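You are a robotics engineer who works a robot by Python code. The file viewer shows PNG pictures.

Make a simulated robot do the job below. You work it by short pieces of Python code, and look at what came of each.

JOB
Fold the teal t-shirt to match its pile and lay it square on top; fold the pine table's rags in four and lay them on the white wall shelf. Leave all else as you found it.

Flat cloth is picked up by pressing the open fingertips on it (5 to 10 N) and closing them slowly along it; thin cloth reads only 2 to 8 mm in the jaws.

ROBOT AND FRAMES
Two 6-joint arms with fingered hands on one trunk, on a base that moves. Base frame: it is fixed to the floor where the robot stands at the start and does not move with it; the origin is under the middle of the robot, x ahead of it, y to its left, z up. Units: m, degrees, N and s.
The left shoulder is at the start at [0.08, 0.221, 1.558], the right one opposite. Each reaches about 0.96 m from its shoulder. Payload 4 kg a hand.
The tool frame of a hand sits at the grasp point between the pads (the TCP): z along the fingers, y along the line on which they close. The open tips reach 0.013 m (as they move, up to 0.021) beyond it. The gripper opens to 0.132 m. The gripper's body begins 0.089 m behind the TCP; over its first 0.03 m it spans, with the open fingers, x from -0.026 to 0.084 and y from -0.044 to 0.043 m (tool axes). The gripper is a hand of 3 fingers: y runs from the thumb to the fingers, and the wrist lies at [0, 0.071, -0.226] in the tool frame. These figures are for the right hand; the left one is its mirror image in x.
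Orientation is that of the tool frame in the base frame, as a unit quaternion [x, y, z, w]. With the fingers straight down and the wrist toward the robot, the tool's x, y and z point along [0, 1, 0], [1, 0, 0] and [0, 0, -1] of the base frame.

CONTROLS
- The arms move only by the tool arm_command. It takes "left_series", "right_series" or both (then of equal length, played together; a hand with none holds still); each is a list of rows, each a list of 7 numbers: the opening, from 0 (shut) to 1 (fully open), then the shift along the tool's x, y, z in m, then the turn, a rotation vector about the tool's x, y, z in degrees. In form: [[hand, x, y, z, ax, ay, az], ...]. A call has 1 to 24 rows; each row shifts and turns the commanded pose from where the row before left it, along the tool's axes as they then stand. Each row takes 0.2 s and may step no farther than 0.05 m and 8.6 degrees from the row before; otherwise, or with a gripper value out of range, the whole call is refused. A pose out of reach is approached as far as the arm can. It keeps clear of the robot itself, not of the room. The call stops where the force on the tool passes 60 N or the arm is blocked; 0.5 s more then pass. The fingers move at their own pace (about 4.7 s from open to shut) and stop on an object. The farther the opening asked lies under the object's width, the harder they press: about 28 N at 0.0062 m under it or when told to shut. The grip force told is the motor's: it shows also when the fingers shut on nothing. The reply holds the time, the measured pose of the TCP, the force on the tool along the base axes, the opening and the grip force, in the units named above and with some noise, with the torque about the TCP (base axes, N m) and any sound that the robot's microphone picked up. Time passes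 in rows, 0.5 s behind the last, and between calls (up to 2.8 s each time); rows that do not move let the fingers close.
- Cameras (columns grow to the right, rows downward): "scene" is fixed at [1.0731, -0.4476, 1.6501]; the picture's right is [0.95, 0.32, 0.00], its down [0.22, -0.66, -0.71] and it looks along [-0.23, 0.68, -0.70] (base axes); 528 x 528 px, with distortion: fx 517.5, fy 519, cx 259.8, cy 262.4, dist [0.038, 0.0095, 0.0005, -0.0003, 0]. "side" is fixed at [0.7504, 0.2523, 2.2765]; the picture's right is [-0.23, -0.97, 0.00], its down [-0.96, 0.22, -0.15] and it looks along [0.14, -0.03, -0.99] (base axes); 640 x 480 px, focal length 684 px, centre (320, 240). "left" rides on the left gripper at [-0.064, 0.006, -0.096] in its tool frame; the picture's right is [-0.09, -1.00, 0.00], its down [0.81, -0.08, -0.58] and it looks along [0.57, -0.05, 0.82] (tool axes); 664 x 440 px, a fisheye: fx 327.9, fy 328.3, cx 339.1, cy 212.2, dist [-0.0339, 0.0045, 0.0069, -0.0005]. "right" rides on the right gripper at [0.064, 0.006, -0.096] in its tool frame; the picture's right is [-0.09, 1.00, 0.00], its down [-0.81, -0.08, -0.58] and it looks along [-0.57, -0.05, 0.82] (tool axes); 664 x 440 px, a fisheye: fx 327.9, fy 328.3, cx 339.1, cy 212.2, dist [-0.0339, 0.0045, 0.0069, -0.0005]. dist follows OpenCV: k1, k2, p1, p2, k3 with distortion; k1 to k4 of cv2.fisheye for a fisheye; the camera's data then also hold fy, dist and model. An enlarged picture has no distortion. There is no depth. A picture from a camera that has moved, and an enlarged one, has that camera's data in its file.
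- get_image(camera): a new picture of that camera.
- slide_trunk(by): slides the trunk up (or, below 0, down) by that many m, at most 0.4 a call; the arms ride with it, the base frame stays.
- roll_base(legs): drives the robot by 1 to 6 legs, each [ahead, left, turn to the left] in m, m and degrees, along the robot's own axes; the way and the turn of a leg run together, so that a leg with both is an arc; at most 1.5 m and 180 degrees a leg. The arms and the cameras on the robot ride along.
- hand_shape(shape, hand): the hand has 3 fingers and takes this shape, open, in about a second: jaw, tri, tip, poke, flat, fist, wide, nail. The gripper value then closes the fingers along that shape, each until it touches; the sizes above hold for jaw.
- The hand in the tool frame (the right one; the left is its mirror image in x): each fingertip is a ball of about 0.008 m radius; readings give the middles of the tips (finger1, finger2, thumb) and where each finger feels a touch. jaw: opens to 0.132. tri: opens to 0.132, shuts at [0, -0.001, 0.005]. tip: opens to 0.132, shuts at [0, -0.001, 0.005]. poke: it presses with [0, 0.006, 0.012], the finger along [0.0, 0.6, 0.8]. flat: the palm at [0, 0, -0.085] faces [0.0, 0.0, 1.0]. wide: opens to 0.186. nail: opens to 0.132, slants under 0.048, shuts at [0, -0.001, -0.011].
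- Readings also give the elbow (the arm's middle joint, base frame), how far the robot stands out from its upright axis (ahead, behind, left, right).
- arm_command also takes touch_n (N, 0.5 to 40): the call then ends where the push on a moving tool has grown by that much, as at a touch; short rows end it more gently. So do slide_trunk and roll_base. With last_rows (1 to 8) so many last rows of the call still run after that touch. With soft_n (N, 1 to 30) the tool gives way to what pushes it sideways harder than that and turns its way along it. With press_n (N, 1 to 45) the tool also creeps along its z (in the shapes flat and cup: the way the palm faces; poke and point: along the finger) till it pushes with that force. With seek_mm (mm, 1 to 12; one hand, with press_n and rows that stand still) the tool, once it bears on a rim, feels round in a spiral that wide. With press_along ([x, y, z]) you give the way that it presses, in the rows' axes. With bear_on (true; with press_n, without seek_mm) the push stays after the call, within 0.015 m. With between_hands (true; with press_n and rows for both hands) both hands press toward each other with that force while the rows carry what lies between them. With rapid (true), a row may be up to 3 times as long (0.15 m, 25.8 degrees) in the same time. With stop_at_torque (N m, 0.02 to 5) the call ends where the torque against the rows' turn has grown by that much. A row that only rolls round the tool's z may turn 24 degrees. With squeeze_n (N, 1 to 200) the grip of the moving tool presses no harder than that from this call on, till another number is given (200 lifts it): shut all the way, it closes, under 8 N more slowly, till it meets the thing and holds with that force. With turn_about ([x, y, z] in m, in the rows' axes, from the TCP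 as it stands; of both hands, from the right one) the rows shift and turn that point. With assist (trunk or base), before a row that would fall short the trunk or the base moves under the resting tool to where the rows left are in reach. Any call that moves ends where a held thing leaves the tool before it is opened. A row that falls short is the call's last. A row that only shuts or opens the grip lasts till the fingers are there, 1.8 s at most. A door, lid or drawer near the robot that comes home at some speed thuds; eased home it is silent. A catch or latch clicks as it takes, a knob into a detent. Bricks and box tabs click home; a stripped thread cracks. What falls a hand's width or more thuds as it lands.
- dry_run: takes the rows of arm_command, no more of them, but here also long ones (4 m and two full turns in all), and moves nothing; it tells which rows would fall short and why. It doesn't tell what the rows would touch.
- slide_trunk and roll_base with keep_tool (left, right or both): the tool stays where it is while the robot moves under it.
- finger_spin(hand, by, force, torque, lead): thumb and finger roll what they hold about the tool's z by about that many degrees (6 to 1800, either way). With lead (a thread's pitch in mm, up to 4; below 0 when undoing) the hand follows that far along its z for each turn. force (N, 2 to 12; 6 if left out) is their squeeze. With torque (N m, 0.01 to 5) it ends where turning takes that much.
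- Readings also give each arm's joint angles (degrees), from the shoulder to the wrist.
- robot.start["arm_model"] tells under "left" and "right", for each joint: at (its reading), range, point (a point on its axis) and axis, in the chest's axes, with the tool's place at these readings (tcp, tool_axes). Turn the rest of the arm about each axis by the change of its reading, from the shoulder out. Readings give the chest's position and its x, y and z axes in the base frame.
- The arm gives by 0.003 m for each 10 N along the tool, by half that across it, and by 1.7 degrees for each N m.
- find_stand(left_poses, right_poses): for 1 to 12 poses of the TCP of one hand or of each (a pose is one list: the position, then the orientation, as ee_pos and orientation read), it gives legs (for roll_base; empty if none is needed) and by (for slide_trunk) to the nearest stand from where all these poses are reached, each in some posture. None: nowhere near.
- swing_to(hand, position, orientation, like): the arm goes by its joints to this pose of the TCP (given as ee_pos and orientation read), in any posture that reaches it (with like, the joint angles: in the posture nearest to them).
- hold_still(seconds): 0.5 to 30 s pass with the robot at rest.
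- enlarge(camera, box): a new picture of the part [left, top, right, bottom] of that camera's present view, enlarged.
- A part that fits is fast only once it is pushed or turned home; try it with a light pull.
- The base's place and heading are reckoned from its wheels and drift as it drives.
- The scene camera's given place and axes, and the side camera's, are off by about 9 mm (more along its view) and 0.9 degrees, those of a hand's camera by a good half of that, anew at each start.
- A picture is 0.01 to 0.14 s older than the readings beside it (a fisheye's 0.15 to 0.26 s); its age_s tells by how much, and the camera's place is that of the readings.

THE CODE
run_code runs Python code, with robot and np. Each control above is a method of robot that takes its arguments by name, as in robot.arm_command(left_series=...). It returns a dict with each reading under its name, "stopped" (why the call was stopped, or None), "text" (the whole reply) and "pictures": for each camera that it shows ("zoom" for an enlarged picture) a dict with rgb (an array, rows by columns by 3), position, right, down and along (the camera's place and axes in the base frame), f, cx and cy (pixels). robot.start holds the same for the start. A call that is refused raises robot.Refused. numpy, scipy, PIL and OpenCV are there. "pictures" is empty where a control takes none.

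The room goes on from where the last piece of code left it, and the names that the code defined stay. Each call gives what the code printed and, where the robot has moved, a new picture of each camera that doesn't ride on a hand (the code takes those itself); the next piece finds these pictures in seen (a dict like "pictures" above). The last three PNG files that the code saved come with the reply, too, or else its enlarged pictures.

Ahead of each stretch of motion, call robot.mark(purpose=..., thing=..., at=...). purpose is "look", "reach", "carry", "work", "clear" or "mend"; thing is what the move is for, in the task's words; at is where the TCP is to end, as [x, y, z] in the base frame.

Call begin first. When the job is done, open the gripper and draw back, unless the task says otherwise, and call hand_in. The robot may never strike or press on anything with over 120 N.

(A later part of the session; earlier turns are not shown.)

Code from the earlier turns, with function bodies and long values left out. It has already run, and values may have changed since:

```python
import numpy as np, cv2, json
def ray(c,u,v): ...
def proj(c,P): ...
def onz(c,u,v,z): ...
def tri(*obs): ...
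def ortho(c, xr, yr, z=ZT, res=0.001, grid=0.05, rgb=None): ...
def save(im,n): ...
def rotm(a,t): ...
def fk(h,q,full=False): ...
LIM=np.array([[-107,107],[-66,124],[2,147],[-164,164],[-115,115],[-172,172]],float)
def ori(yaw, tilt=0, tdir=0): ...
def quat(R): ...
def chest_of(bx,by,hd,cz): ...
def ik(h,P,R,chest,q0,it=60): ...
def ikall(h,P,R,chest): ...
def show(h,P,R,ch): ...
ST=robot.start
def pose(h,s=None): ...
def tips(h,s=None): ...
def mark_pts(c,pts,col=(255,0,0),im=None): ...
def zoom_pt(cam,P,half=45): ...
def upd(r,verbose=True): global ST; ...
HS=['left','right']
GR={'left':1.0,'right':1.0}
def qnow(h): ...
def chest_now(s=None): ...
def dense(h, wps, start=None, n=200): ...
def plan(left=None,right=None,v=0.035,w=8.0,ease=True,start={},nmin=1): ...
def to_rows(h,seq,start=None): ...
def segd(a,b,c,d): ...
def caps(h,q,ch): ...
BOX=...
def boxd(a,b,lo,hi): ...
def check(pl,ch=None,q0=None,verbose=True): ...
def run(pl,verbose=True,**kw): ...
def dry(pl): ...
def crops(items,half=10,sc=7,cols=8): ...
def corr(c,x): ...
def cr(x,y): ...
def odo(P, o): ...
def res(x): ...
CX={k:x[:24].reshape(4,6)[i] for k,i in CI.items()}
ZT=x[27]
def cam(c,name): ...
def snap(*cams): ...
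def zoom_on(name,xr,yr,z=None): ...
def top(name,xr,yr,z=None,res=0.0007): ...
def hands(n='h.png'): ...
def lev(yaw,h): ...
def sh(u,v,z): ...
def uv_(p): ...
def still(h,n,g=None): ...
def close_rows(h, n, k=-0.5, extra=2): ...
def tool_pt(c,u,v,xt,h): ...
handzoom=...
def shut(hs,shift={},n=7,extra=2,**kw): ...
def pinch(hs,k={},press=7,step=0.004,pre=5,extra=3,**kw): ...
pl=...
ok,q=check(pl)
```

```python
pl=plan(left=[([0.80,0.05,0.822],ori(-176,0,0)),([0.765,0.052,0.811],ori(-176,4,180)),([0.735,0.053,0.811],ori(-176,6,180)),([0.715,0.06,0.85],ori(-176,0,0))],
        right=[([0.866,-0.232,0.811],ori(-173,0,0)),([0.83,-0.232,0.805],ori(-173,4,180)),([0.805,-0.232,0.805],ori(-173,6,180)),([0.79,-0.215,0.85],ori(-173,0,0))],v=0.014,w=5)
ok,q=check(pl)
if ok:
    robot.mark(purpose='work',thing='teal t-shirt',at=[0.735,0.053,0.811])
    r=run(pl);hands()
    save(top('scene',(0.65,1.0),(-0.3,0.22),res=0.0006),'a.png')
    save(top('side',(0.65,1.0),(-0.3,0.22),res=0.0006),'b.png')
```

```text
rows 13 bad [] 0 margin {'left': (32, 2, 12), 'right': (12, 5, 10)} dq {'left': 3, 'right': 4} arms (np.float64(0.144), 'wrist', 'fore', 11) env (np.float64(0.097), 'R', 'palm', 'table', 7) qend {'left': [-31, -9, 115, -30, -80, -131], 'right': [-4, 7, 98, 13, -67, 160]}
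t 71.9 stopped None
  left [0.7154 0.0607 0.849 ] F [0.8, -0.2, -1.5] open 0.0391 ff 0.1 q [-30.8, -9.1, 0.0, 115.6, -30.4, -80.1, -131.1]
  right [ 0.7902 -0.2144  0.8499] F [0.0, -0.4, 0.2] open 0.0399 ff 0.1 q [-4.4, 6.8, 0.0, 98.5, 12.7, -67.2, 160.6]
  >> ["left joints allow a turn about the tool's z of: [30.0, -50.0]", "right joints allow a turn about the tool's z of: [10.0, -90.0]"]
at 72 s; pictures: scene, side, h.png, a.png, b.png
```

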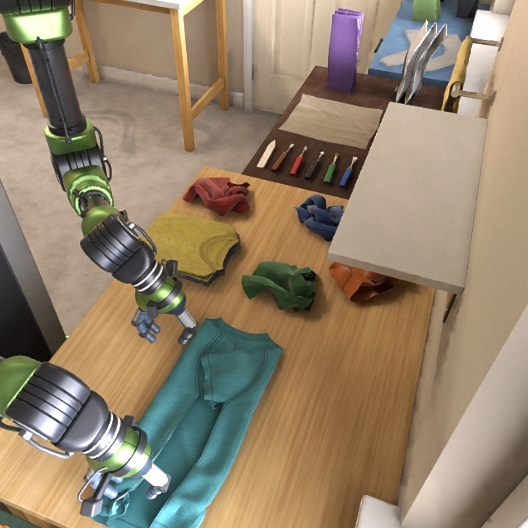

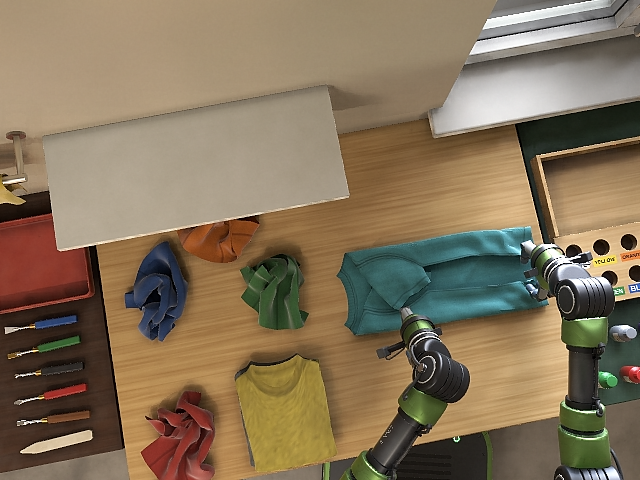

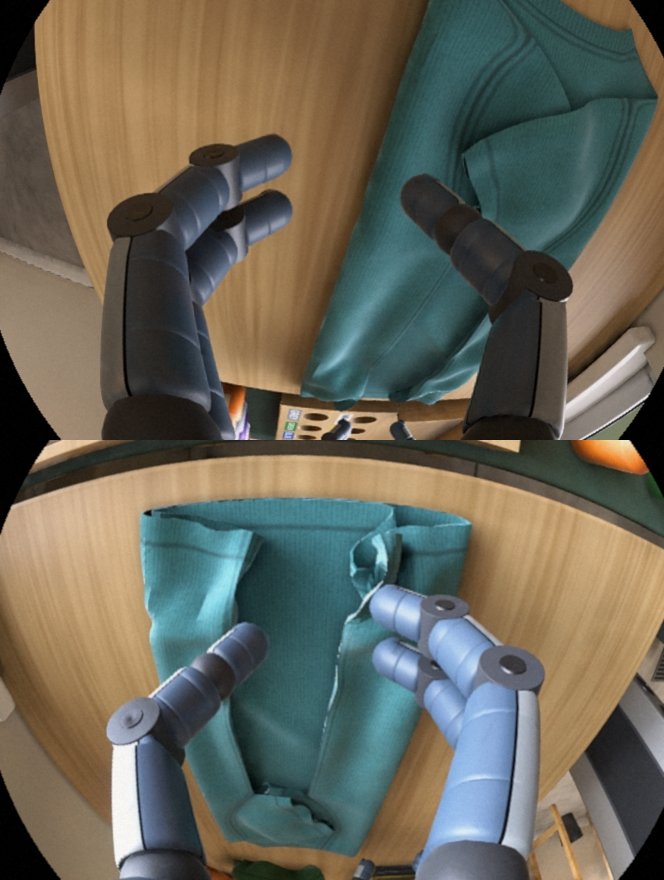

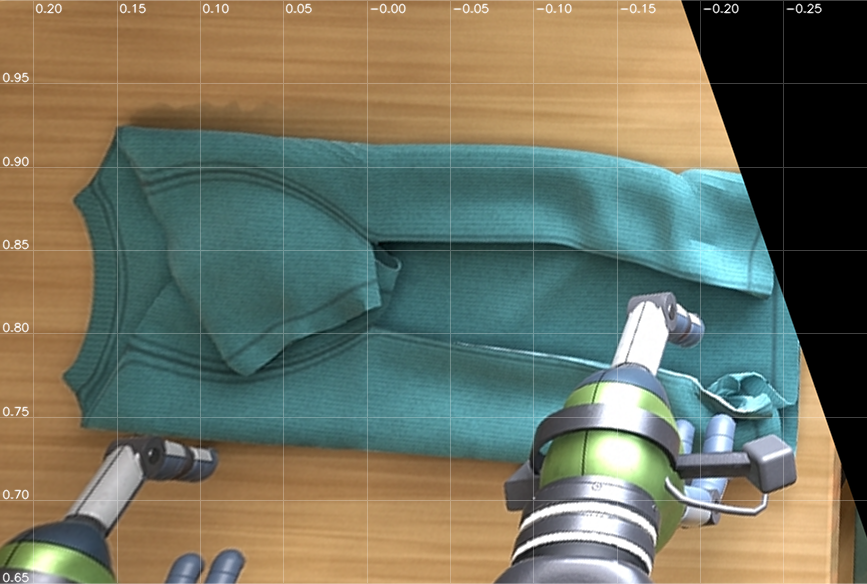

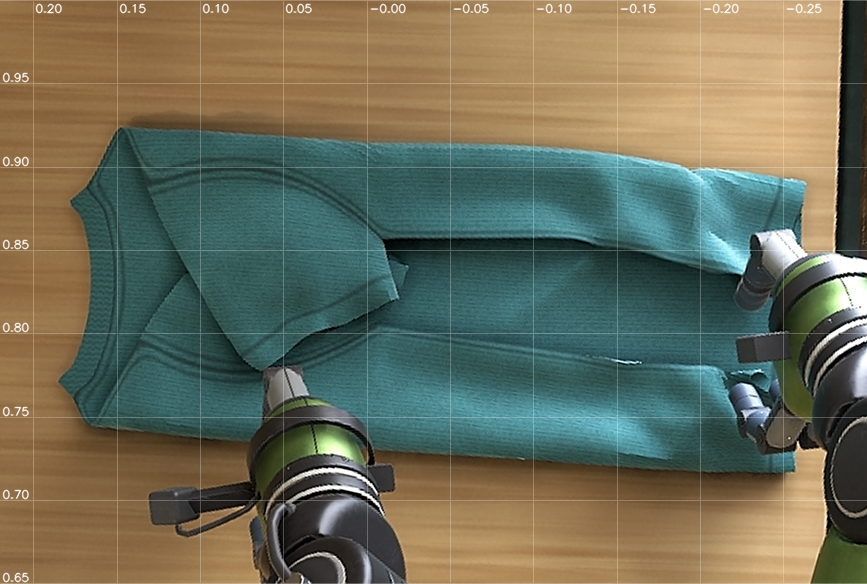

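```python
BOX['grag']=([0.79,0.26,0.7],[0.96,0.40,0.85]);BOX['pile']=([0.515,0.255,0.7],[0.74,0.44,0.825])
BOX['shelf']=([0.99,0.13,1.055],[1.25,0.66,1.085])
BASEO=np.array([(0.29,0),(0.27,0.15),(0.24,0.21),(0.17,0.25),(-0.2,0.25),(-0.29,0.17),(-0.29,-0.17),(-0.2,-0.25),(0.17,-0.25),(0.24,-0.21),(0.27,-0.15)])
def base_clear(bx,by,hd):
    R=rotm([0,0,1],np.radians(hd))[:2,:2];B=BASEO@R.T+[bx,by];B=np.concatenate([a+np.linspace(0,1,8)[:,None]*(b-a) for a,b in zip(B,np.roll(B,-1,0))])
    d=[np.linalg.norm(np.maximum(0,np.maximum(np.array(lo)-B,B-np.array(hi))),axis=1).min() for lo,hi in [((0.49,-0.36),(0.56,-0.205)),((0.51,0.63),(0.58,0.8))]]
    col=np.array([(-0.05,0.135),(-0.05,-0.135),(-0.25,0.135),(-0.25,-0.135)])@R.T+[bx,by]
    return min(min(d),0.485-col[:,0].max())
def tilt2(R,ang,tdir):
    d=np.array([np.cos(np.radians(tdir)),np.sin(np.radians(tdir)),0]);return rotm(np.cross([0,0,-1.],d),np.radians(ang))@R
def evalseq(seq,ch,seeds):
    q=dict(seeds);mg=999;cl=(9,);env=(9,);Q=[]
    for i,kp in enumerate(seq):
        for h in kp:
            q[h],e=ik(h,kp[h][0],kp[h][1],ch,q[h],30)
            if e>1.5e-3: return None
            mg=min(mg,np.minimum(q[h]-LIM[:,0],LIM[:,1]-q[h]).min())
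        A=caps('left',q['left'],ch);B=caps('right',q['right'],ch)
        for a in A:
            for b in B: cl=min(cl,(round(float(segd(a[1],a[2],b[1],b[2])-a[3]-b[3]),3),a[0],b[0],i))
        for h,X in (('L',A),('R',B)):
            for a in X[1:5]:
                for k,(lo,hi) in BOX.items(): env=min(env,(round(float(boxd(a[1],a[2],lo,hi)-a[3]),3),h,a[0],k,i))
        Q.append({h:np.round(q[h]).astype(int).tolist() for h in q})
    return round(mg),cl,env,Q
def pair(c,half,ang,tilt=0,spread=6,z=None):
    # c centre, ang: heading of tool y (deg); left hand lies at ang-90; tilt>0: fingertips lean toward the thumb side
    e=np.array([np.cos(np.radians(ang-90)),np.sin(np.radians(ang-90)),0]);c=np.array(c,float)
    return {h:(c+s*half*e,tilt2(tilt2(ori(ang),spread,ang+s*90),tilt,ang+180)) for h,s in (('left',1),('right',-1))}
seq=[pair([0.806,-0.24,0.795],0.068,86),pair([0.812,-0.17,0.93],0.068,86,10),pair([0.82,-0.04,0.99],0.068,86,20),pair([0.833,0.145,0.82],0.068,86,35),pair([0.82,-0.035,0.795],0.064,86),pair([0.80,0.1,1.04],0.064,86,10)]
out=[]
for bx in (0.28,0.34,0.40):
  for by in (0.10,0.17,0.24):
    for hd in (-30,-45,-60):
      bc=base_clear(bx,by,hd)
      if bc<0.025: continue
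      for cz in (1.39,):
        e=evalseq(seq,chest_of(bx,by,hd,cz),{'left':[0,20,70,30,-70,120],'right':[0,20,70,-45,-70,-100]})
        if e: print((bx,by,hd,cz),round(bc,3),e[:3]);out.append(((bx,by,hd,cz),e))
```

```text
at 72 s; pictures: none, as the robot has not moved
```

```python
for st in [(0.34,0.12,-40,1.39),(0.36,0.17,-45,1.36)]:
    print(st,base_clear(*st[:3]));ch=chest_of(*st)
    for kp in seq:
        for h in HS: show(h,*kp[h],ch)
```

```text
(0.34, 0.12, -40, 1.39) 0.05387284881244944
left [ 0.874 -0.245  0.795] [[-9, 28, 59, 35, -64, 128], [-9, 28, 59, -145, 64, -52]]
right [ 0.738 -0.235  0.795] [[-32, 13, 81, -40, -86, -92], [-32, 13, 81, 140, 86, 88]]
left [ 0.88  -0.175  0.93 ] [[0, 17, 95, 42, -84, 134], [0, 17, 95, -138, 84, -46]]
right [ 0.744 -0.165  0.93 ] [[-46, 16, 97, -53, -107, -98], [-46, 16, 97, 127, 107, 82]]
left [ 0.888 -0.045  0.99 ] [[20, 9, 114, 59, -97, 130], [20, 9, 114, -121, 97, -50]]
right [ 0.752 -0.035  0.99 ] []
left [0.901 0.14  0.82 ] [[53, 4, 83, 73, -110, 86], [53, 4, 83, -107, 110, -94]]
right [0.765 0.15  0.82 ] []
left [ 0.884 -0.039  0.795] [[11, 6, 89, 38, -83, 117], [11, 6, 89, -142, 83, -63]]
right [ 0.756 -0.031  0.795] [[-57, 19, 73, -40, -100, -71], [-57, 19, 73, 140, 100, 109]]
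left [0.864 0.096 1.04 ] []
right [0.736 0.104 1.04 ] []
(0.36, 0.17, -45, 1.36) 0.06489592359914348
left [ 0.874 -0.245  0.795] [[-9, 28, 63, 32, -65, 135], [-9, 28, 63, -148, 65, -45]]
right [ 0.738 -0.235  0.795] [[-30, 14, 84, -38, -85, -100], [-30, 14, 84, 142, 85, 80]]
left [ 0.88  -0.175  0.93 ] [[0, 18, 98, 39, -84, 140], [0, 18, 98, -141, 84, -40]]
right [ 0.744 -0.165  0.93 ] [[-44, 17, 100, -52, -105, -106], [-44, 17, 100, 128, 105, 74]]
left [ 0.888 -0.045  0.99 ] [[19, 9, 119, 57, -96, 137], [19, 9, 119, -123, 96, -43]]
right [ 0.752 -0.035  0.99 ] []
left [0.901 0.14  0.82 ] [[54, -2, 95, 75, -108, 93], [54, -2, 95, -105, 108, -87]]
right [0.765 0.15  0.82 ] []
left [ 0.884 -0.039  0.795] [[10, 5, 96, 36, -84, 125], [10, 5, 96, -144, 84, -55]]
right [ 0.756 -0.031  0.795] [[-55, 16, 82, -41, -100, -80], [-55, 16, 82, 139, 100, 100]]
left [0.864 0.096 1.04 ] []
right [0.736 0.104 1.04 ] []
at 72 s; pictures: none, as the robot has not moved
```

```python
zC=cam(robot.enlarge(camera='right',box=[300,40,490,230])['pictures']['zoom'],'right');zA=cam(zoom_pt('scene',[0.77,-0.22,0.79],40),'scene')
save(np.hstack([cv2.resize(zC['rgb'],(528,528)),zA['rgb']]),'a.png')
H0=np.array([0.8055,-0.259]);A0=86.2
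def strip_pose(t,C1=(0.775,-0.03),A1=165.):
    d0=np.array([np.cos(np.radians(A0)),np.sin(np.radians(A0))]);c0=H0+0.22*d0
    a=A0+t*(A1-A0);c=c0+t*(np.array(C1)-c0);d=np.array([np.cos(np.radians(a)),np.sin(np.radians(a))])
    return c-0.22*d,d,a
def rotseq(t,vl=0.375,vr=0.065,yl=170,yr=183,z=0.797,**k):
    H,d,a=strip_pose(t,**k)
    return {'left':(np.r_[H+vl*d,z],lev(yl+a-A0,'left')),'right':(np.r_[H+vr*d,z],lev(yr+a-A0,'right'))}
ch=chest_now()
e=evalseq([rotseq(t) for t in np.linspace(0,1,7)],ch,{h:qnow(h) for h in HS});print(e)
H,d,a=strip_pose(1);print(H,d,a)
def sp(v,z): return np.r_[H+v*d,z]
seq=[pair(sp(0.02,0.795),0.068,a),pair(sp(0.09,0.93),0.068,a,8),pair(sp(0.23,0.99),0.068,a,18),pair(sp(0.36,0.93),0.068,a,28),pair(sp(0.42,0.82),0.068,a,38),pair(sp(0.22,0.795),0.064,a),pair(sp(0.33,1.05),0.064,a,15)]
for kp in seq:
    for h in HS: show(h,*kp[h],ch)
print(evalseq(seq,ch,{'left':[0,30,50,-20,-50,-150],'right':[0,30,50,-20,-50,-150]}))
```

```text
None
[ 0.9875 -0.0869] [-0.9659  0.2588] 165.0
left [ 0.986 -0.016  0.795] [[-12, 31, 53, -5, -44, -163]]
right [ 0.951 -0.147  0.795] [[-14, 34, 49, -6, -43, -161]]
left [0.918 0.002 0.93 ] [[-14, 16, 98, -8, -66, -163]]
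right [ 0.883 -0.129  0.93 ] [[-17, 17, 96, -8, -65, -162]]
left [0.783 0.038 0.99 ] [[-23, -6, 131, -17, -70, -157], [-23, -6, 131, 163, 70, 23]]
right [ 0.748 -0.093  0.99 ] [[-26, -4, 129, -18, -70, -156], [-26, -4, 129, 162, 70, 24]]
left [0.657 0.072 0.93 ] [[-47, -33, 136, -51, -54, -120], [-47, -33, 136, 129, 54, 60]]
right [ 0.622 -0.059  0.93 ] [[-49, -31, 135, -50, -55, -121], [-49, -31, 135, 130, 55, 60]]
left [0.599 0.087 0.82 ] [[-77, -37, 114, -82, -71, -75], [-77, -37, 114, 98, 71, 105]]
right [ 0.564 -0.044  0.82 ] [[-77, -36, 113, -82, -69, -76], [-77, -36, 113, 98, 69, 104]]
left [0.792 0.032 0.795] [[-19, -1, 98, -10, -58, -155]]
right [ 0.758 -0.092  0.795] [[-22, 0, 97, -11, -58, -154]]
left [0.685 0.06  1.05 ] []
right [ 0.652 -0.063  1.05 ] []
None
at 72 s; pictures: a.png
```

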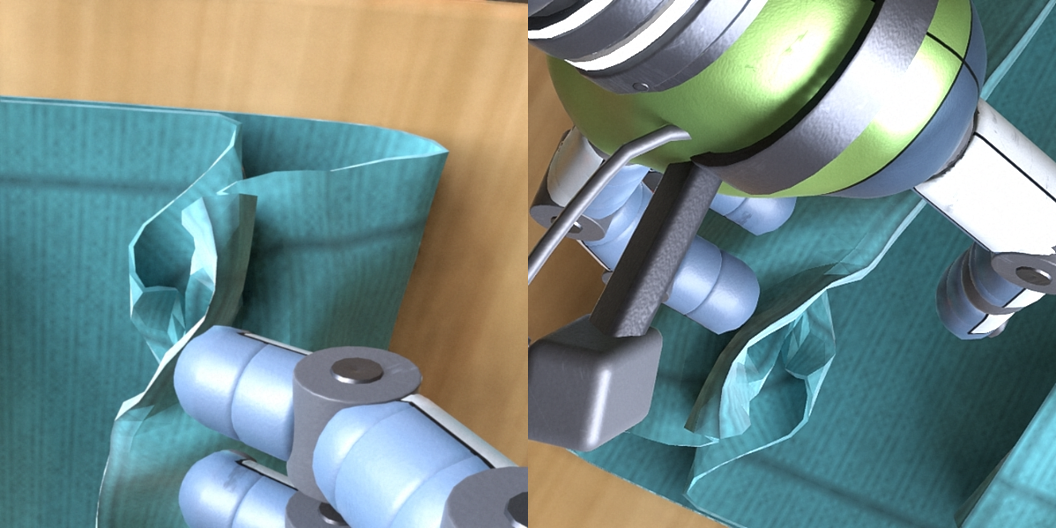

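```python
def trace(seq,ch,q0):
    q=dict(q0)
    for kp in seq:
        s=''
        for h in kp:
            q[h],e=ik(h,kp[h][0],kp[h][1],ch,q[h],40);s+=' %s %s %s e%.3f'%(h[0],np.round(kp[h][0],3),np.round(q[h]).astype(int),e)
        A=caps('left',q['left'],ch);B=caps('right',q['right'],ch)
        cl=min((round(float(segd(a[1],a[2],b[1],b[2])-a[3]-b[3]),3),a[0],b[0]) for a in A for b in B)
        env=min((round(float(boxd(a[1],a[2],lo,hi)-a[3]),3),a[0],k) for X in (A,B) for a in X[1:5] for k,(lo,hi) in BOX.items())
        print(s,cl,env)
    return q
trace([rotseq(t) for t in np.linspace(0,1,6)],ch,{h:qnow(h) for h in HS});print()
trace([rotseq(t,vr=0.085,yl=164,C1=(0.765,-0.025)) for t in np.linspace(0,1,6)],ch,{h:qnow(h) for h in HS})
```

```text
l [0.83  0.115 0.797] [  -9   -1   98  -11  -60 -163] e0.000 r [ 0.81  -0.194  0.797] [ -8  10  86   8 -58 167] e0.000 (0.184, 'wrist', 'wrist') (0.075, 'cam', 'grag')
 l [0.779 0.114 0.797] [ -16   -6  104  -24  -68 -139] e0.000 r [ 0.843 -0.189  0.797] [ -7  16  78  20 -60 148] e0.000 (0.188, 'wrist', 'fore') (0.079, 'cam', 'grag')
 l [0.73  0.102 0.797] [ -25   -9  107  -34  -80 -117] e0.000 r [ 0.874 -0.173  0.797] [ -8  23  68  28 -63 131] e0.000 (0.153, 'wrist', 'fore') (0.09, 'palm', 'table')
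 l [0.686 0.079 0.797] [-34  -9 107 -39 -94 -97] e0.000 r [ 0.9   -0.146  0.797] [-10  30  56  35 -67 115] e0.000 (0.109, 'wrist', 'fore') (0.09, 'palm', 'table')
 l [0.651 0.047 0.797] [ -41   -5  103  -38 -109  -79] e0.000 r [ 0.917 -0.111  0.797] [-13  37  44  39 -70 101] e0.000 (0.072, 'fore', 'fore') (0.09, 'palm', 'table')
 l [0.625 0.01  0.797] [ -47    0   98  -33 -115  -60] e0.040 r [ 0.925 -0.07   0.797] [-16  46  28  41 -72  86] e0.000 (0.044, 'wrist', 'fore') (0.088, 'palm', 'table')

 l [0.83  0.115 0.797] [  -8   -1   99   -6  -59 -171] e0.000 r [ 0.811 -0.174  0.797] [-11  10  86   6 -57 170] e0.000 (0.17, 'wrist', 'wrist') (0.076, 'cam', 'grag')
 l [0.777 0.115 0.797] [ -15   -7  105  -21  -65 -146] e0.000 r [ 0.837 -0.169  0.797] [-10  15  80  18 -59 151] e0.000 (0.179, 'wrist', 'wrist') (0.076, 'cam', 'grag')
 l [0.726 0.104 0.797] [ -24  -11  108  -32  -76 -122] e0.000 r [ 0.861 -0.153  0.797] [-10  20  72  27 -63 133] e0.000 (0.148, 'wrist', 'fore') (0.09, 'palm', 'table')
 l [0.68  0.082 0.797] [ -34  -11  108  -38  -91 -102] e0.000 r [ 0.88  -0.129  0.797] [-11  25  63  34 -68 118] e0.000 (0.105, 'wrist', 'fore') (0.09, 'palm', 'table')
 l [0.643 0.051 0.797] [ -43   -7  105  -39 -106  -83] e0.000 r [ 0.892 -0.097  0.797] [-14  31  55  37 -73 105] e0.000 (0.06, 'wrist', 'fore') (0.09, 'palm', 'table')
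 l [0.615 0.015 0.797] [ -48   -2  100  -35 -115  -65] e0.024 r [ 0.895 -0.06   0.797] [-17  36  46  39 -78  92] e0.000 (0.018, 'wrist', 'fore') (0.089, 'palm', 'table')
at 72 s; pictures: none, as the robot has not moved
```

```python
RK=dict(vr=0.07,yl=171,yr=184,C1=(0.772,-0.02),A1=150.)
trace([rotseq(t,**RK) for t in np.linspace(0,1,5)],ch,{h:qnow(h) for h in HS})
k0=rotseq(0,**RK);gl=k0['left'][0];gr=k0['right'][0]
pl=plan(right=[([0.765,-0.226,0.838],ori(-174),0.04),([0.762,-0.228,0.810],None,0.04),([0.795,-0.228,0.805],None,0.04),([0.818,-0.226,0.807],None,0.04),([0.816,-0.205,0.832],None,0.1),(gr+[0,0,0.028],k0['right'][1],0.1)],v=0.013)
n=len(pl['right'])
pL=plan(left=[([0.78,0.095,0.85],ori(-183),0.1),(gl+[0,0,0.028],k0['left'][1],0.1)],ease=False,nmin=n)
pl['left']=pL['left'];ok,q=check(pl)
if ok:
    robot.mark(purpose='mend',thing='teal t-shirt',at=gr.tolist())
    r=run(pl);hands()
    save(top('scene',(0.65,1.0),(-0.3,0.22),res=0.0006),'a.png')
```

```text
l [0.83  0.115 0.797] [  -9   -1   98  -12  -61 -161] e0.000 r [ 0.81  -0.189  0.797] [ -9  10  86   8 -58 167] e0.000 (0.179, 'wrist', 'wrist') (0.075, 'cam', 'grag')
 l [0.775 0.117 0.797] [ -16   -7  105  -25  -68 -138] e0.000 r [ 0.84  -0.181  0.797] [ -8  15  78  20 -60 147] e0.000 (0.185, 'wrist', 'fore') (0.078, 'cam', 'grag')
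 l [0.723 0.107 0.797] [ -25  -10  108  -35  -80 -116] e0.000 r [ 0.867 -0.162  0.797] [ -9  21  70  28 -64 131] e0.000 (0.15, 'wrist', 'fore') (0.09, 'palm', 'table')
 l [0.676 0.087 0.797] [-34 -10 108 -39 -96 -96] e0.000 r [ 0.888 -0.133  0.797] [-11  27  60  34 -68 116] e0.000 (0.107, 'wrist', 'fore') (0.09, 'palm', 'table')
 l [0.638 0.057 0.797] [ -42   -7  105  -38 -111  -77] e0.000 r [ 0.902 -0.095  0.797] [-14  34  50  38 -72 102] e0.000 (0.065, 'wrist', 'fore') (0.09, 'palm', 'table')
rows 15 bad [] 0 margin {'right': (5, 5, 13), 'left': (10, 5, 14)} dq {'right': 3, 'left': 2} arms (np.float64(0.151), 'wrist', 'fore', 0) env (np.float64(0.093), 'L', 'cam', 'grag', 14) qend {'right': [-9, 10, 90, 8, -62, 167], 'left': [-9, 0, 103, -11, -65, -162]}
t 75.3 stopped None
  left [0.8303 0.1146 0.8259] F [0.1, 0.2, -0.1] open 0.1011 ff 0.1 q [-9.6, -1.1, 0.0, 103.9, -11.1, -65.3, -162.6]
  right [ 0.8105 -0.1894  0.8256] F [-0.6, -0.2, 0.1] open 0.1011 ff 0.0 q [-8.8, 9.2, 0.0, 91.7, 7.7, -62.6, 167.5]
  >> ["left joints allow a turn about the tool's z of: [0.0, -90.0]", "right joints allow a turn about the tool's z of: [0.0, -110.0]"]
at 75 s; pictures: scene, side, h.png, a.png
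```

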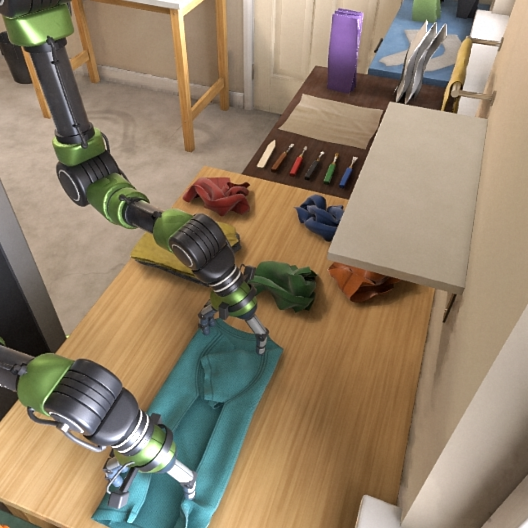

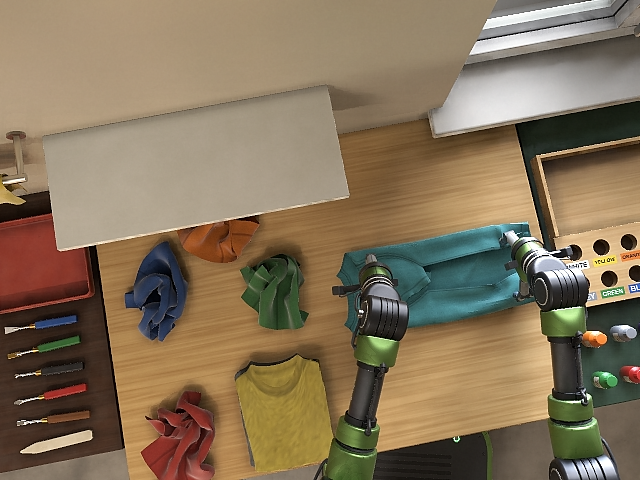

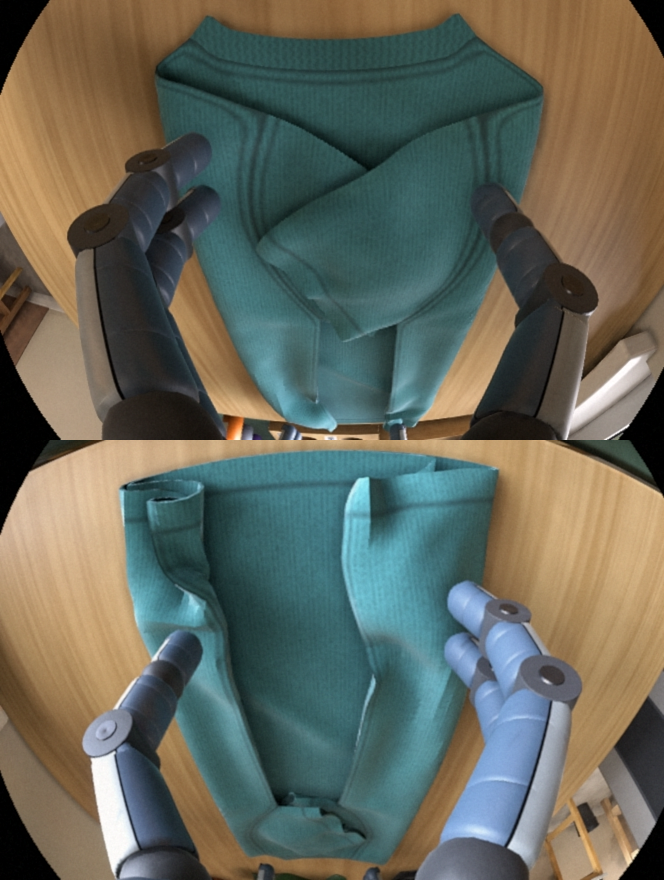

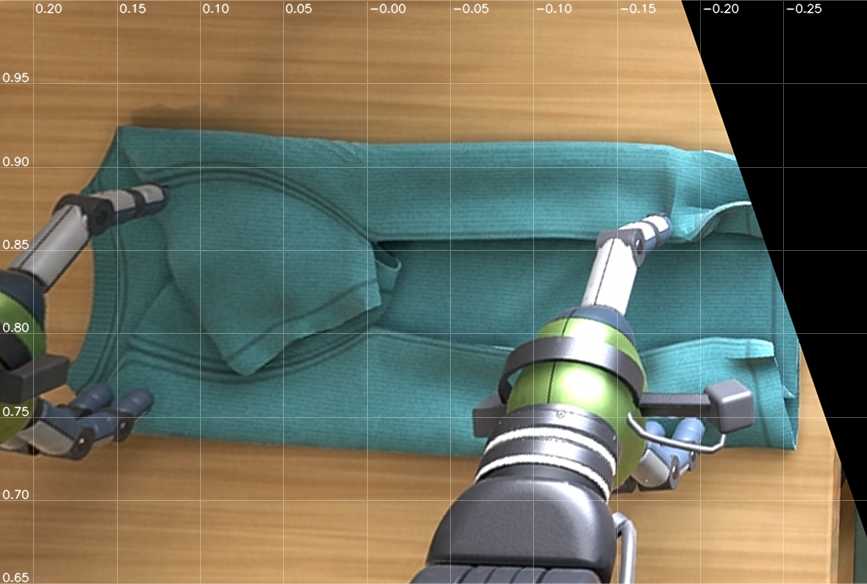

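```python
Rt=ori(-170,15,180);th=Rt@np.array([0,-0.0595,0.004])
def byth(p): return np.array(p)-th
pl=plan(right=[(byth([0.892,-0.222,0.832]),Rt),(byth([0.904,-0.232,0.808]),Rt),(byth([0.868,-0.232,0.803]),Rt),(byth([0.83,-0.232,0.801]),Rt),(byth([0.835,-0.215,0.826]),ori(-172,8,180)),(gr+[0,0,0.022],k0['right'][1])],v=0.014)
ok,q=check(pl)
if ok:
    r=run(pl);hands()
```

```text
rows 20 bad [] 0 margin {'right': (5, 5, 0)} dq {'right': 7} arms (np.float64(0.179), 'wrist', 'wrist', 19) env (np.float64(0.095), 'L', 'cam', 'grag', 0) qend {'right': [-9, 10, 90, 8, -61, 167]}
t 79.8 stopped None
  left [0.8304 0.1146 0.8259] F [-0.2, 0.4, -0.1] open 0.1011 ff 0.0 q [-9.6, -1.1, 0.0, 103.9, -11.1, -65.3, -162.6]
  right [ 0.8095 -0.1888  0.8182] F [-0.4, -0.9, 0.1] open 0.1011 ff 0.0 q [-8.8, 9.2, 0.0, 90.5, 7.9, -61.7, 167.4]
  >> ["right joints allow a turn about the tool's z of: [0.0, -110.0]"]
at 80 s; pictures: scene, side, h.png
```

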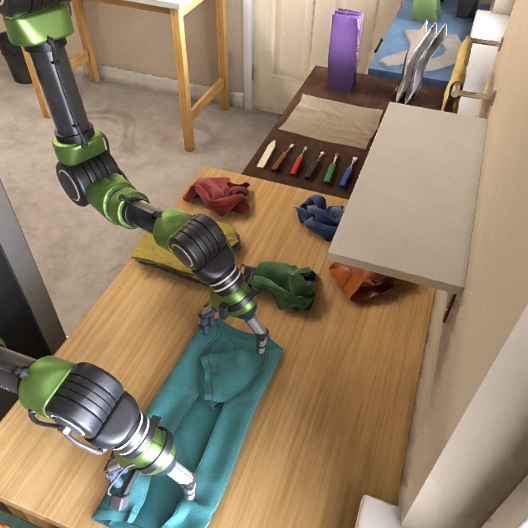

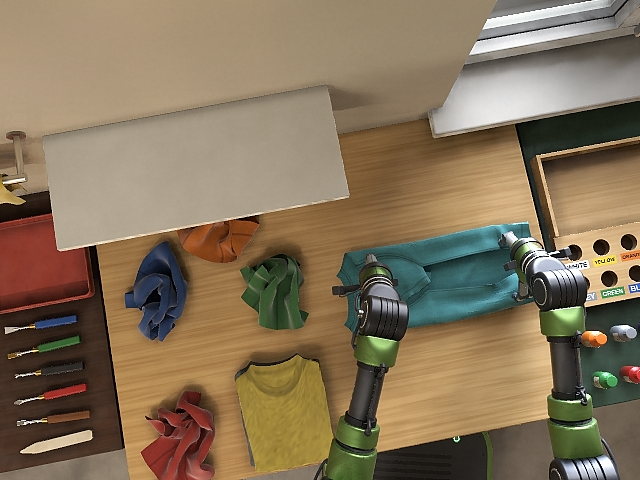

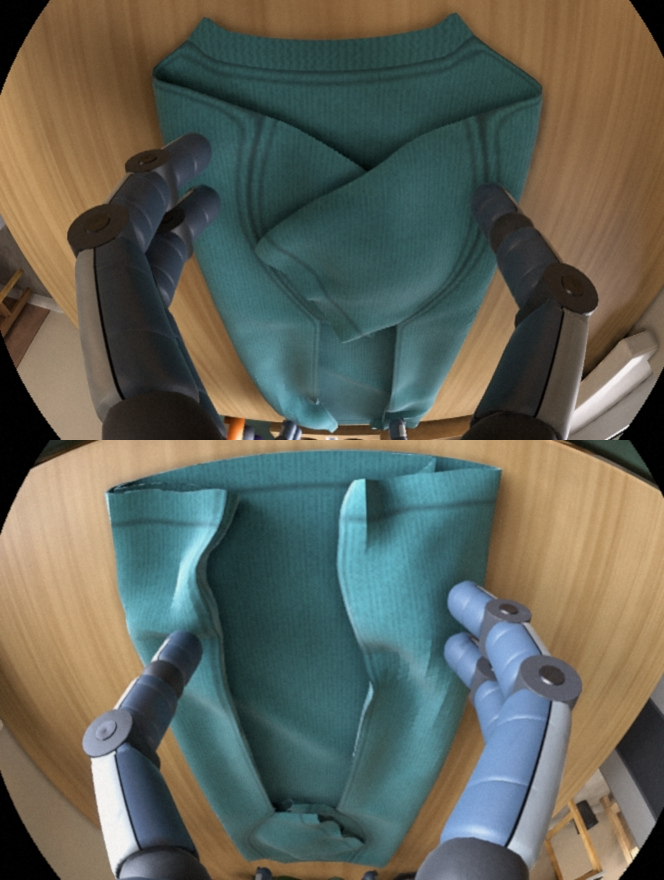

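```python
robot.mark(purpose='reach',thing='teal t-shirt',at=gl.tolist())
k0=rotseq(0,z=0.803,**RK)
r=run(plan(left=[k0['left']],right=[k0['right']],v=0.012),verbose=False)
def slide(ts,pre=0,press=5):
    z={h:pose(h)[0][2] for h in HS}
    pl={h:[pose(h)+(GR[h],)]*pre+[rotseq(t,z=z[h],**RK)[h]+(GR[h],) for t in ts] for h in HS}
    return run(pl,press_n=press)
robot.mark(purpose='work',thing='teal t-shirt',at=rotseq(1,**RK)['left'][0].tolist())
r=slide([0.015,0.045,0.09,0.14,0.19,0.24,0.29,0.33],pre=5);hands()
save(top('scene',(0.6,1.0),(-0.3,0.22),res=0.0006),'a.png')
```

```text
>> ["left joints allow a turn about the tool's z of: [0.0, -100.0]", "right joints allow a turn about the tool's z of: [0.0, -110.0]"]
t 84.3 stopped None
  left [0.7591 0.1147 0.7965] F [2.4, 0.0, 4.9] open 0.0992 ff 0.2 q [-19.0, -8.6, 0.0, 106.6, -29.1, -71.5, -130.4]
  right [ 0.8488 -0.1763  0.7973] F [-1.4, -1.4, 5.6] open 0.1018 ff 4.6 q [-8.1, 16.3, 0.0, 77.2, 22.9, -60.9, 142.0]
  >> ["left joints allow a turn about the tool's z of: [30.0, -70.0]", "right joints allow a turn about the tool's z of: [20.0, -320.0]"]
at 84 s; pictures: scene, side, h.png, a.png
```

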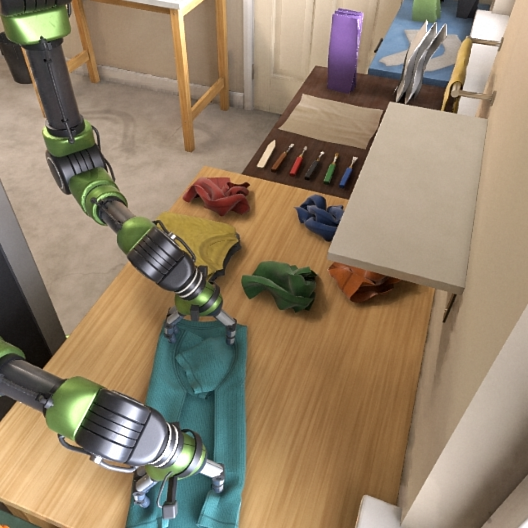

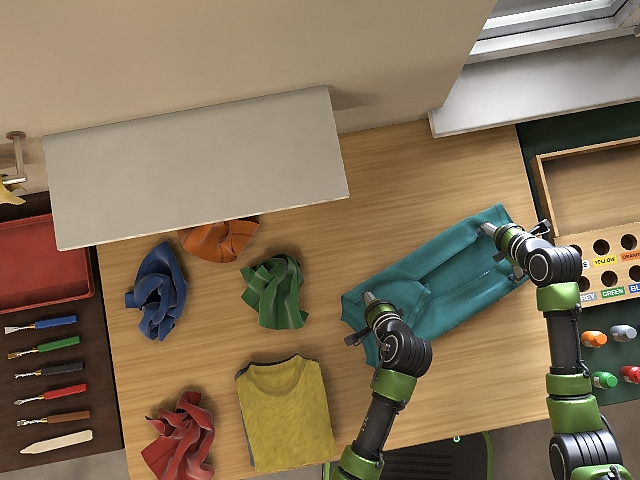

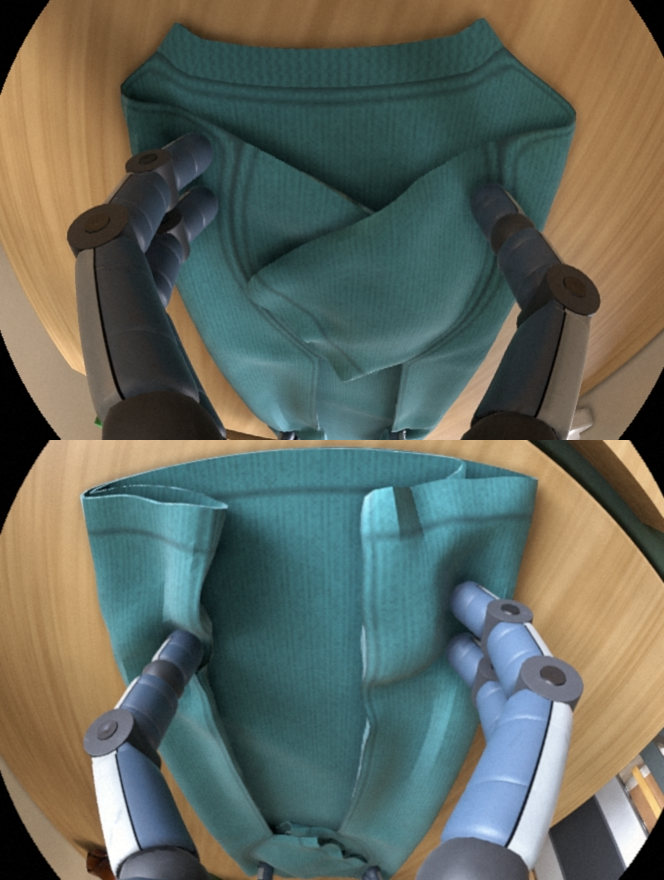

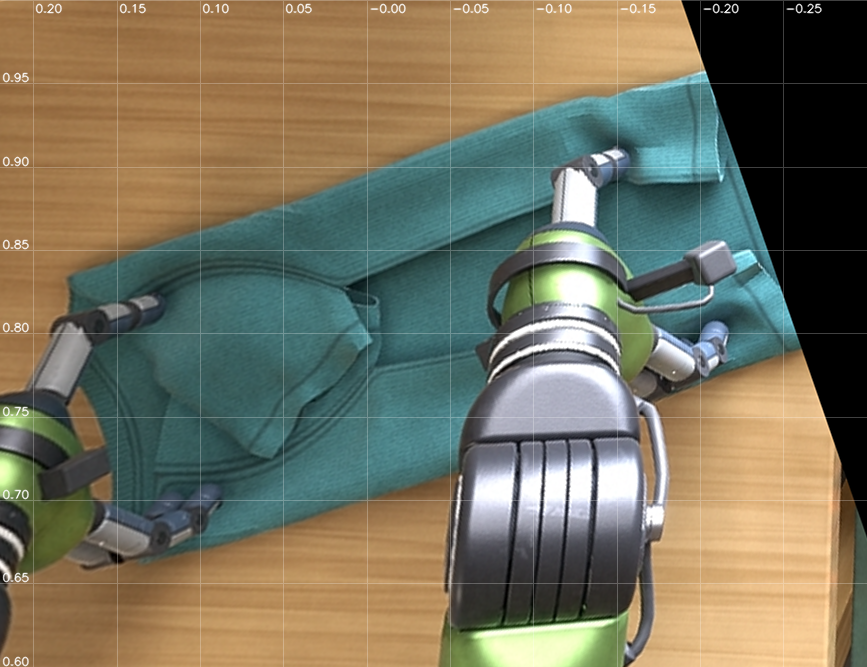

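```python
r=slide(list(np.linspace(0.36,0.96,11))+[0.99,1.0])
pL,RL=pose('left');pR,RR=pose('right')
pl=plan(left=[(pL+[0,0,0.032],tilt2(RL,5,-70)),(pL+[0.03,-0.015,0.075],ori(205),0.02)],right=[(pR+[0,0,0.032],RR),(pR+[-0.005,-0.025,0.085],ori(272),0.02)],v=0.02)
ok,q=check(pl)
if ok and not r['stopped']:
    robot.mark(purpose='clear',thing='teal t-shirt',at=pl['left'][-1][0].tolist())
    r=run(pl)
save(top('scene',(0.5,1.05),(-0.3,0.22),res=0.0007),'a.png');save(top('side',(0.5,1.05),(-0.3,0.22),res=0.0007),'b.png')
```

```text
t 87.6 stopped None
  left [0.6381 0.0577 0.7967] F [1.5, 1.3, 5.5] open 0.1018 ff 13.2 q [-42.7, -7.8, 0.0, 105.9, -38.0, -110.8, -76.3]
  right [ 0.9021 -0.0952  0.7977] F [-0.9, -2.4, 5.4] open 0.0878 ff 1.0 q [-14.0, 32.7, 0.0, 51.9, 38.3, -73.3, 102.2]
  >> ["left joints allow a turn about the tool's z of: [90.0, 0.0]", "right joints allow a turn about the tool's z of: [50.0, -40.0]"]
rows 7 bad [] 0 margin {'left': (4, 4, 1), 'right': (16, 4, 6)} dq {'left': 8, 'right': 5} arms (np.float64(0.063), 'wrist', 'upper', 4) env (np.float64(0.1), 'L', 'palm', 'table', 0) qend {'left': [-41, -7, 117, -40, -100, -109], 'right': [-11, 37, 58, 40, -99, 88]}
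t 89.2 stopped stopped in row 4 (left hand): the held thing left the tool; the commanded pose is now the measured one
  left [0.6412 0.0562 0.8381] F [-0.5, 0.5, -1.2] open 0.0338 ff 0.1 q [-42.1, -10.3, 0.0, 115.5, -38.5, -108.1, -86.1]
  right [ 0.9012 -0.0977  0.8407] F [-0.2, -0.6, -0.3] open 0.0471 ff 0.0 q [-13.6, 32.8, 0.0, 59.1, 38.1, -83.6, 101.2]
  >> ["left joints allow a turn about the tool's z of: [80.0, -10.0]", "right joints allow a turn about the tool's z of: [60.0, -50.0]", 'stopped in row 4 (left hand): the held thing left the tool; the commanded pose is now the measured one']
at 90 s; pictures: scene, side, a.png, b.png
```

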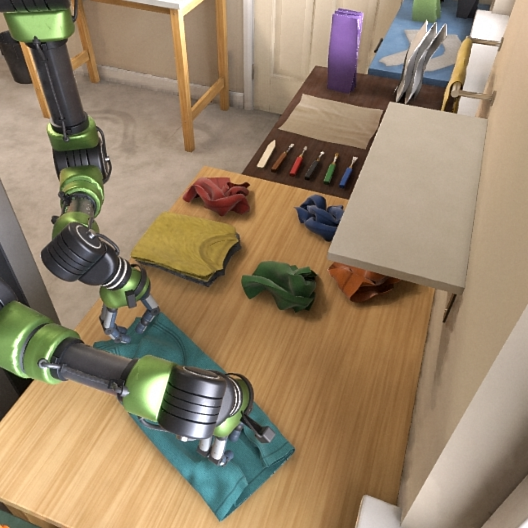

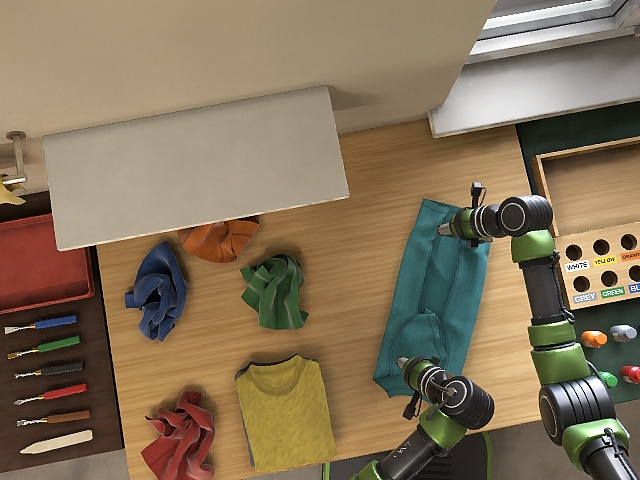

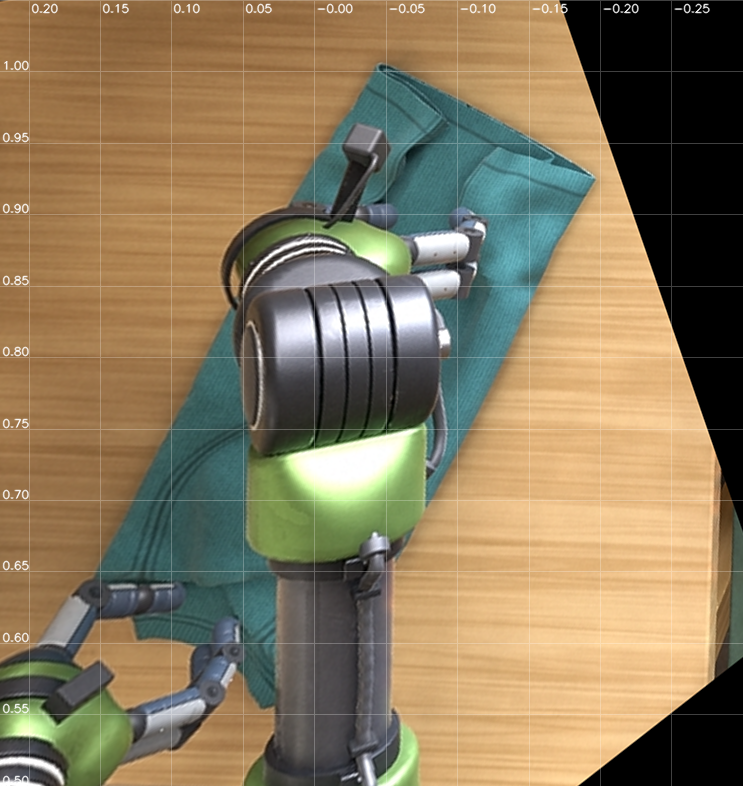

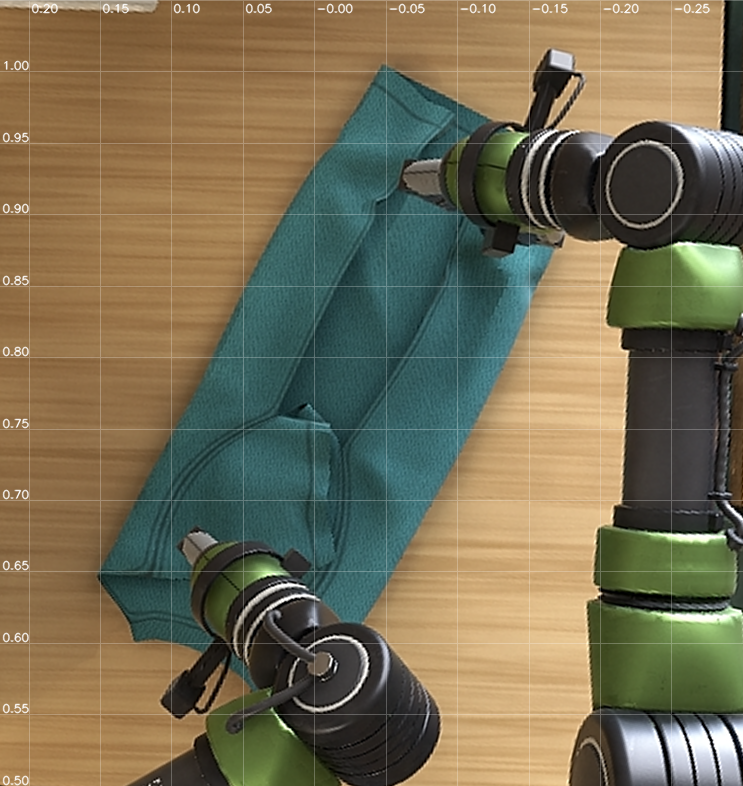

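```python
GR['left']=ST['left_opening']/0.132;GR['right']=ST['right_opening']/0.132
OFF=np.zeros(3)  # odometry frame = Rz(OFF[2]) about (0.8,0) of the calibrated frame, plus OFF[:2]
def w2o(P): return (np.array(P,float)-[0.8,0,0])@rotm([0,0,1],OFF[2]).T+[0.8+OFF[0],OFF[1],0]
def cam(c,name):
    d=corr(c,CX[name])
    if name in('side','scene'):
        Rz=rotm([0,0,1],OFF[2]);d['position']=w2o(d['position'])
        for k in('right','down','along'): d[k]=Rz@d[k]
    return d
def woodmask(im):
    hsv=cv2.cvtColor(im,cv2.COLOR_RGB2HSV);m=(hsv[...,0]>=11)&(hsv[...,0]<=21)&(hsv[...,1]>60)&(hsv[...,1]<190)&(hsv[...,2]>60)
    return cv2.erode(m.astype(np.uint8),np.ones((9,9),np.uint8))
def hp(im,m):
    g=np.log(cv2.cvtColor(im,cv2.COLOR_RGB2GRAY).astype(np.float32)+5);m=m.astype(np.float32)
    f=lambda s:cv2.GaussianBlur(g*m,(0,0),s)/(cv2.GaussianBlur(m,(0,0),s)+1e-6)
    return np.clip(f(1.2)-f(5),-0.05,0.05)*m
def register(h,rad=0.14,sr=22,dbg=None):
    c=snap(h)[h];ctr=onz(c,339,140,ZT);xr=(max(0.5,ctr[0]-rad),min(1.17,ctr[0]+rad));yr=(max(-0.27,ctr[1]-rad),min(0.69,ctr[1]+rad))
    A=ortho(c,xr,yr,ZT,0.001,0);B=ortho(zoom_on('side',xr,yr,ZT),xr,yr,ZT,0.001,0)
    ma,mb=woodmask(A),woodmask(B);a,b=hp(A,ma),hp(B,mb);P=lambda x:np.pad(x.astype(np.float32),sr)
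    cc=lambda x,y:cv2.matchTemplate(P(x),y.astype(np.float32),cv2.TM_CCORR)
    n=cc(a,b)/np.sqrt(cc(a*a,mb)*cc(ma,b*b)+1e-9);i,j=np.unravel_index(n.argmax(),n.shape)
    if dbg: save(np.hstack([A,B,np.uint8(np.clip(128+2000*a,0,255))[...,None].repeat(3,2),np.uint8(np.clip(128+2000*b,0,255))[...,None].repeat(3,2)]),dbg)
    print(h,'at',ctr[:2],'odo-minus-fixed',(-(i-sr)*0.001,-(j-sr)*0.001),'ncc %.2f'%n.max(),'px',int((ma*mb).sum()),'row',n[i,::4].round(2))
    return ctr[:2],np.array([-(i-sr)*0.001,-(j-sr)*0.001]),n.max()
register('left',0.18,dbg='a.png');register('right',0.18,dbg='b.png')
```

```text
left at [0.641  0.0475] odo-minus-fixed (np.float64(0.001), np.float64(0.003)) ncc 0.88 px 22259 row [0.76 0.8  0.82 0.85 0.87 0.88 0.86 0.83 0.8  0.76 0.73 0.69]
right at [ 0.8989 -0.1077] odo-minus-fixed (np.float64(0.0), np.float64(-0.001)) ncc 0.92 px 14938 row [0.79 0.83 0.86 0.88 0.9  0.92 0.92 0.9  0.87 0.83 0.8  0.75]
at 90 s; pictures: a.png, b.png
```

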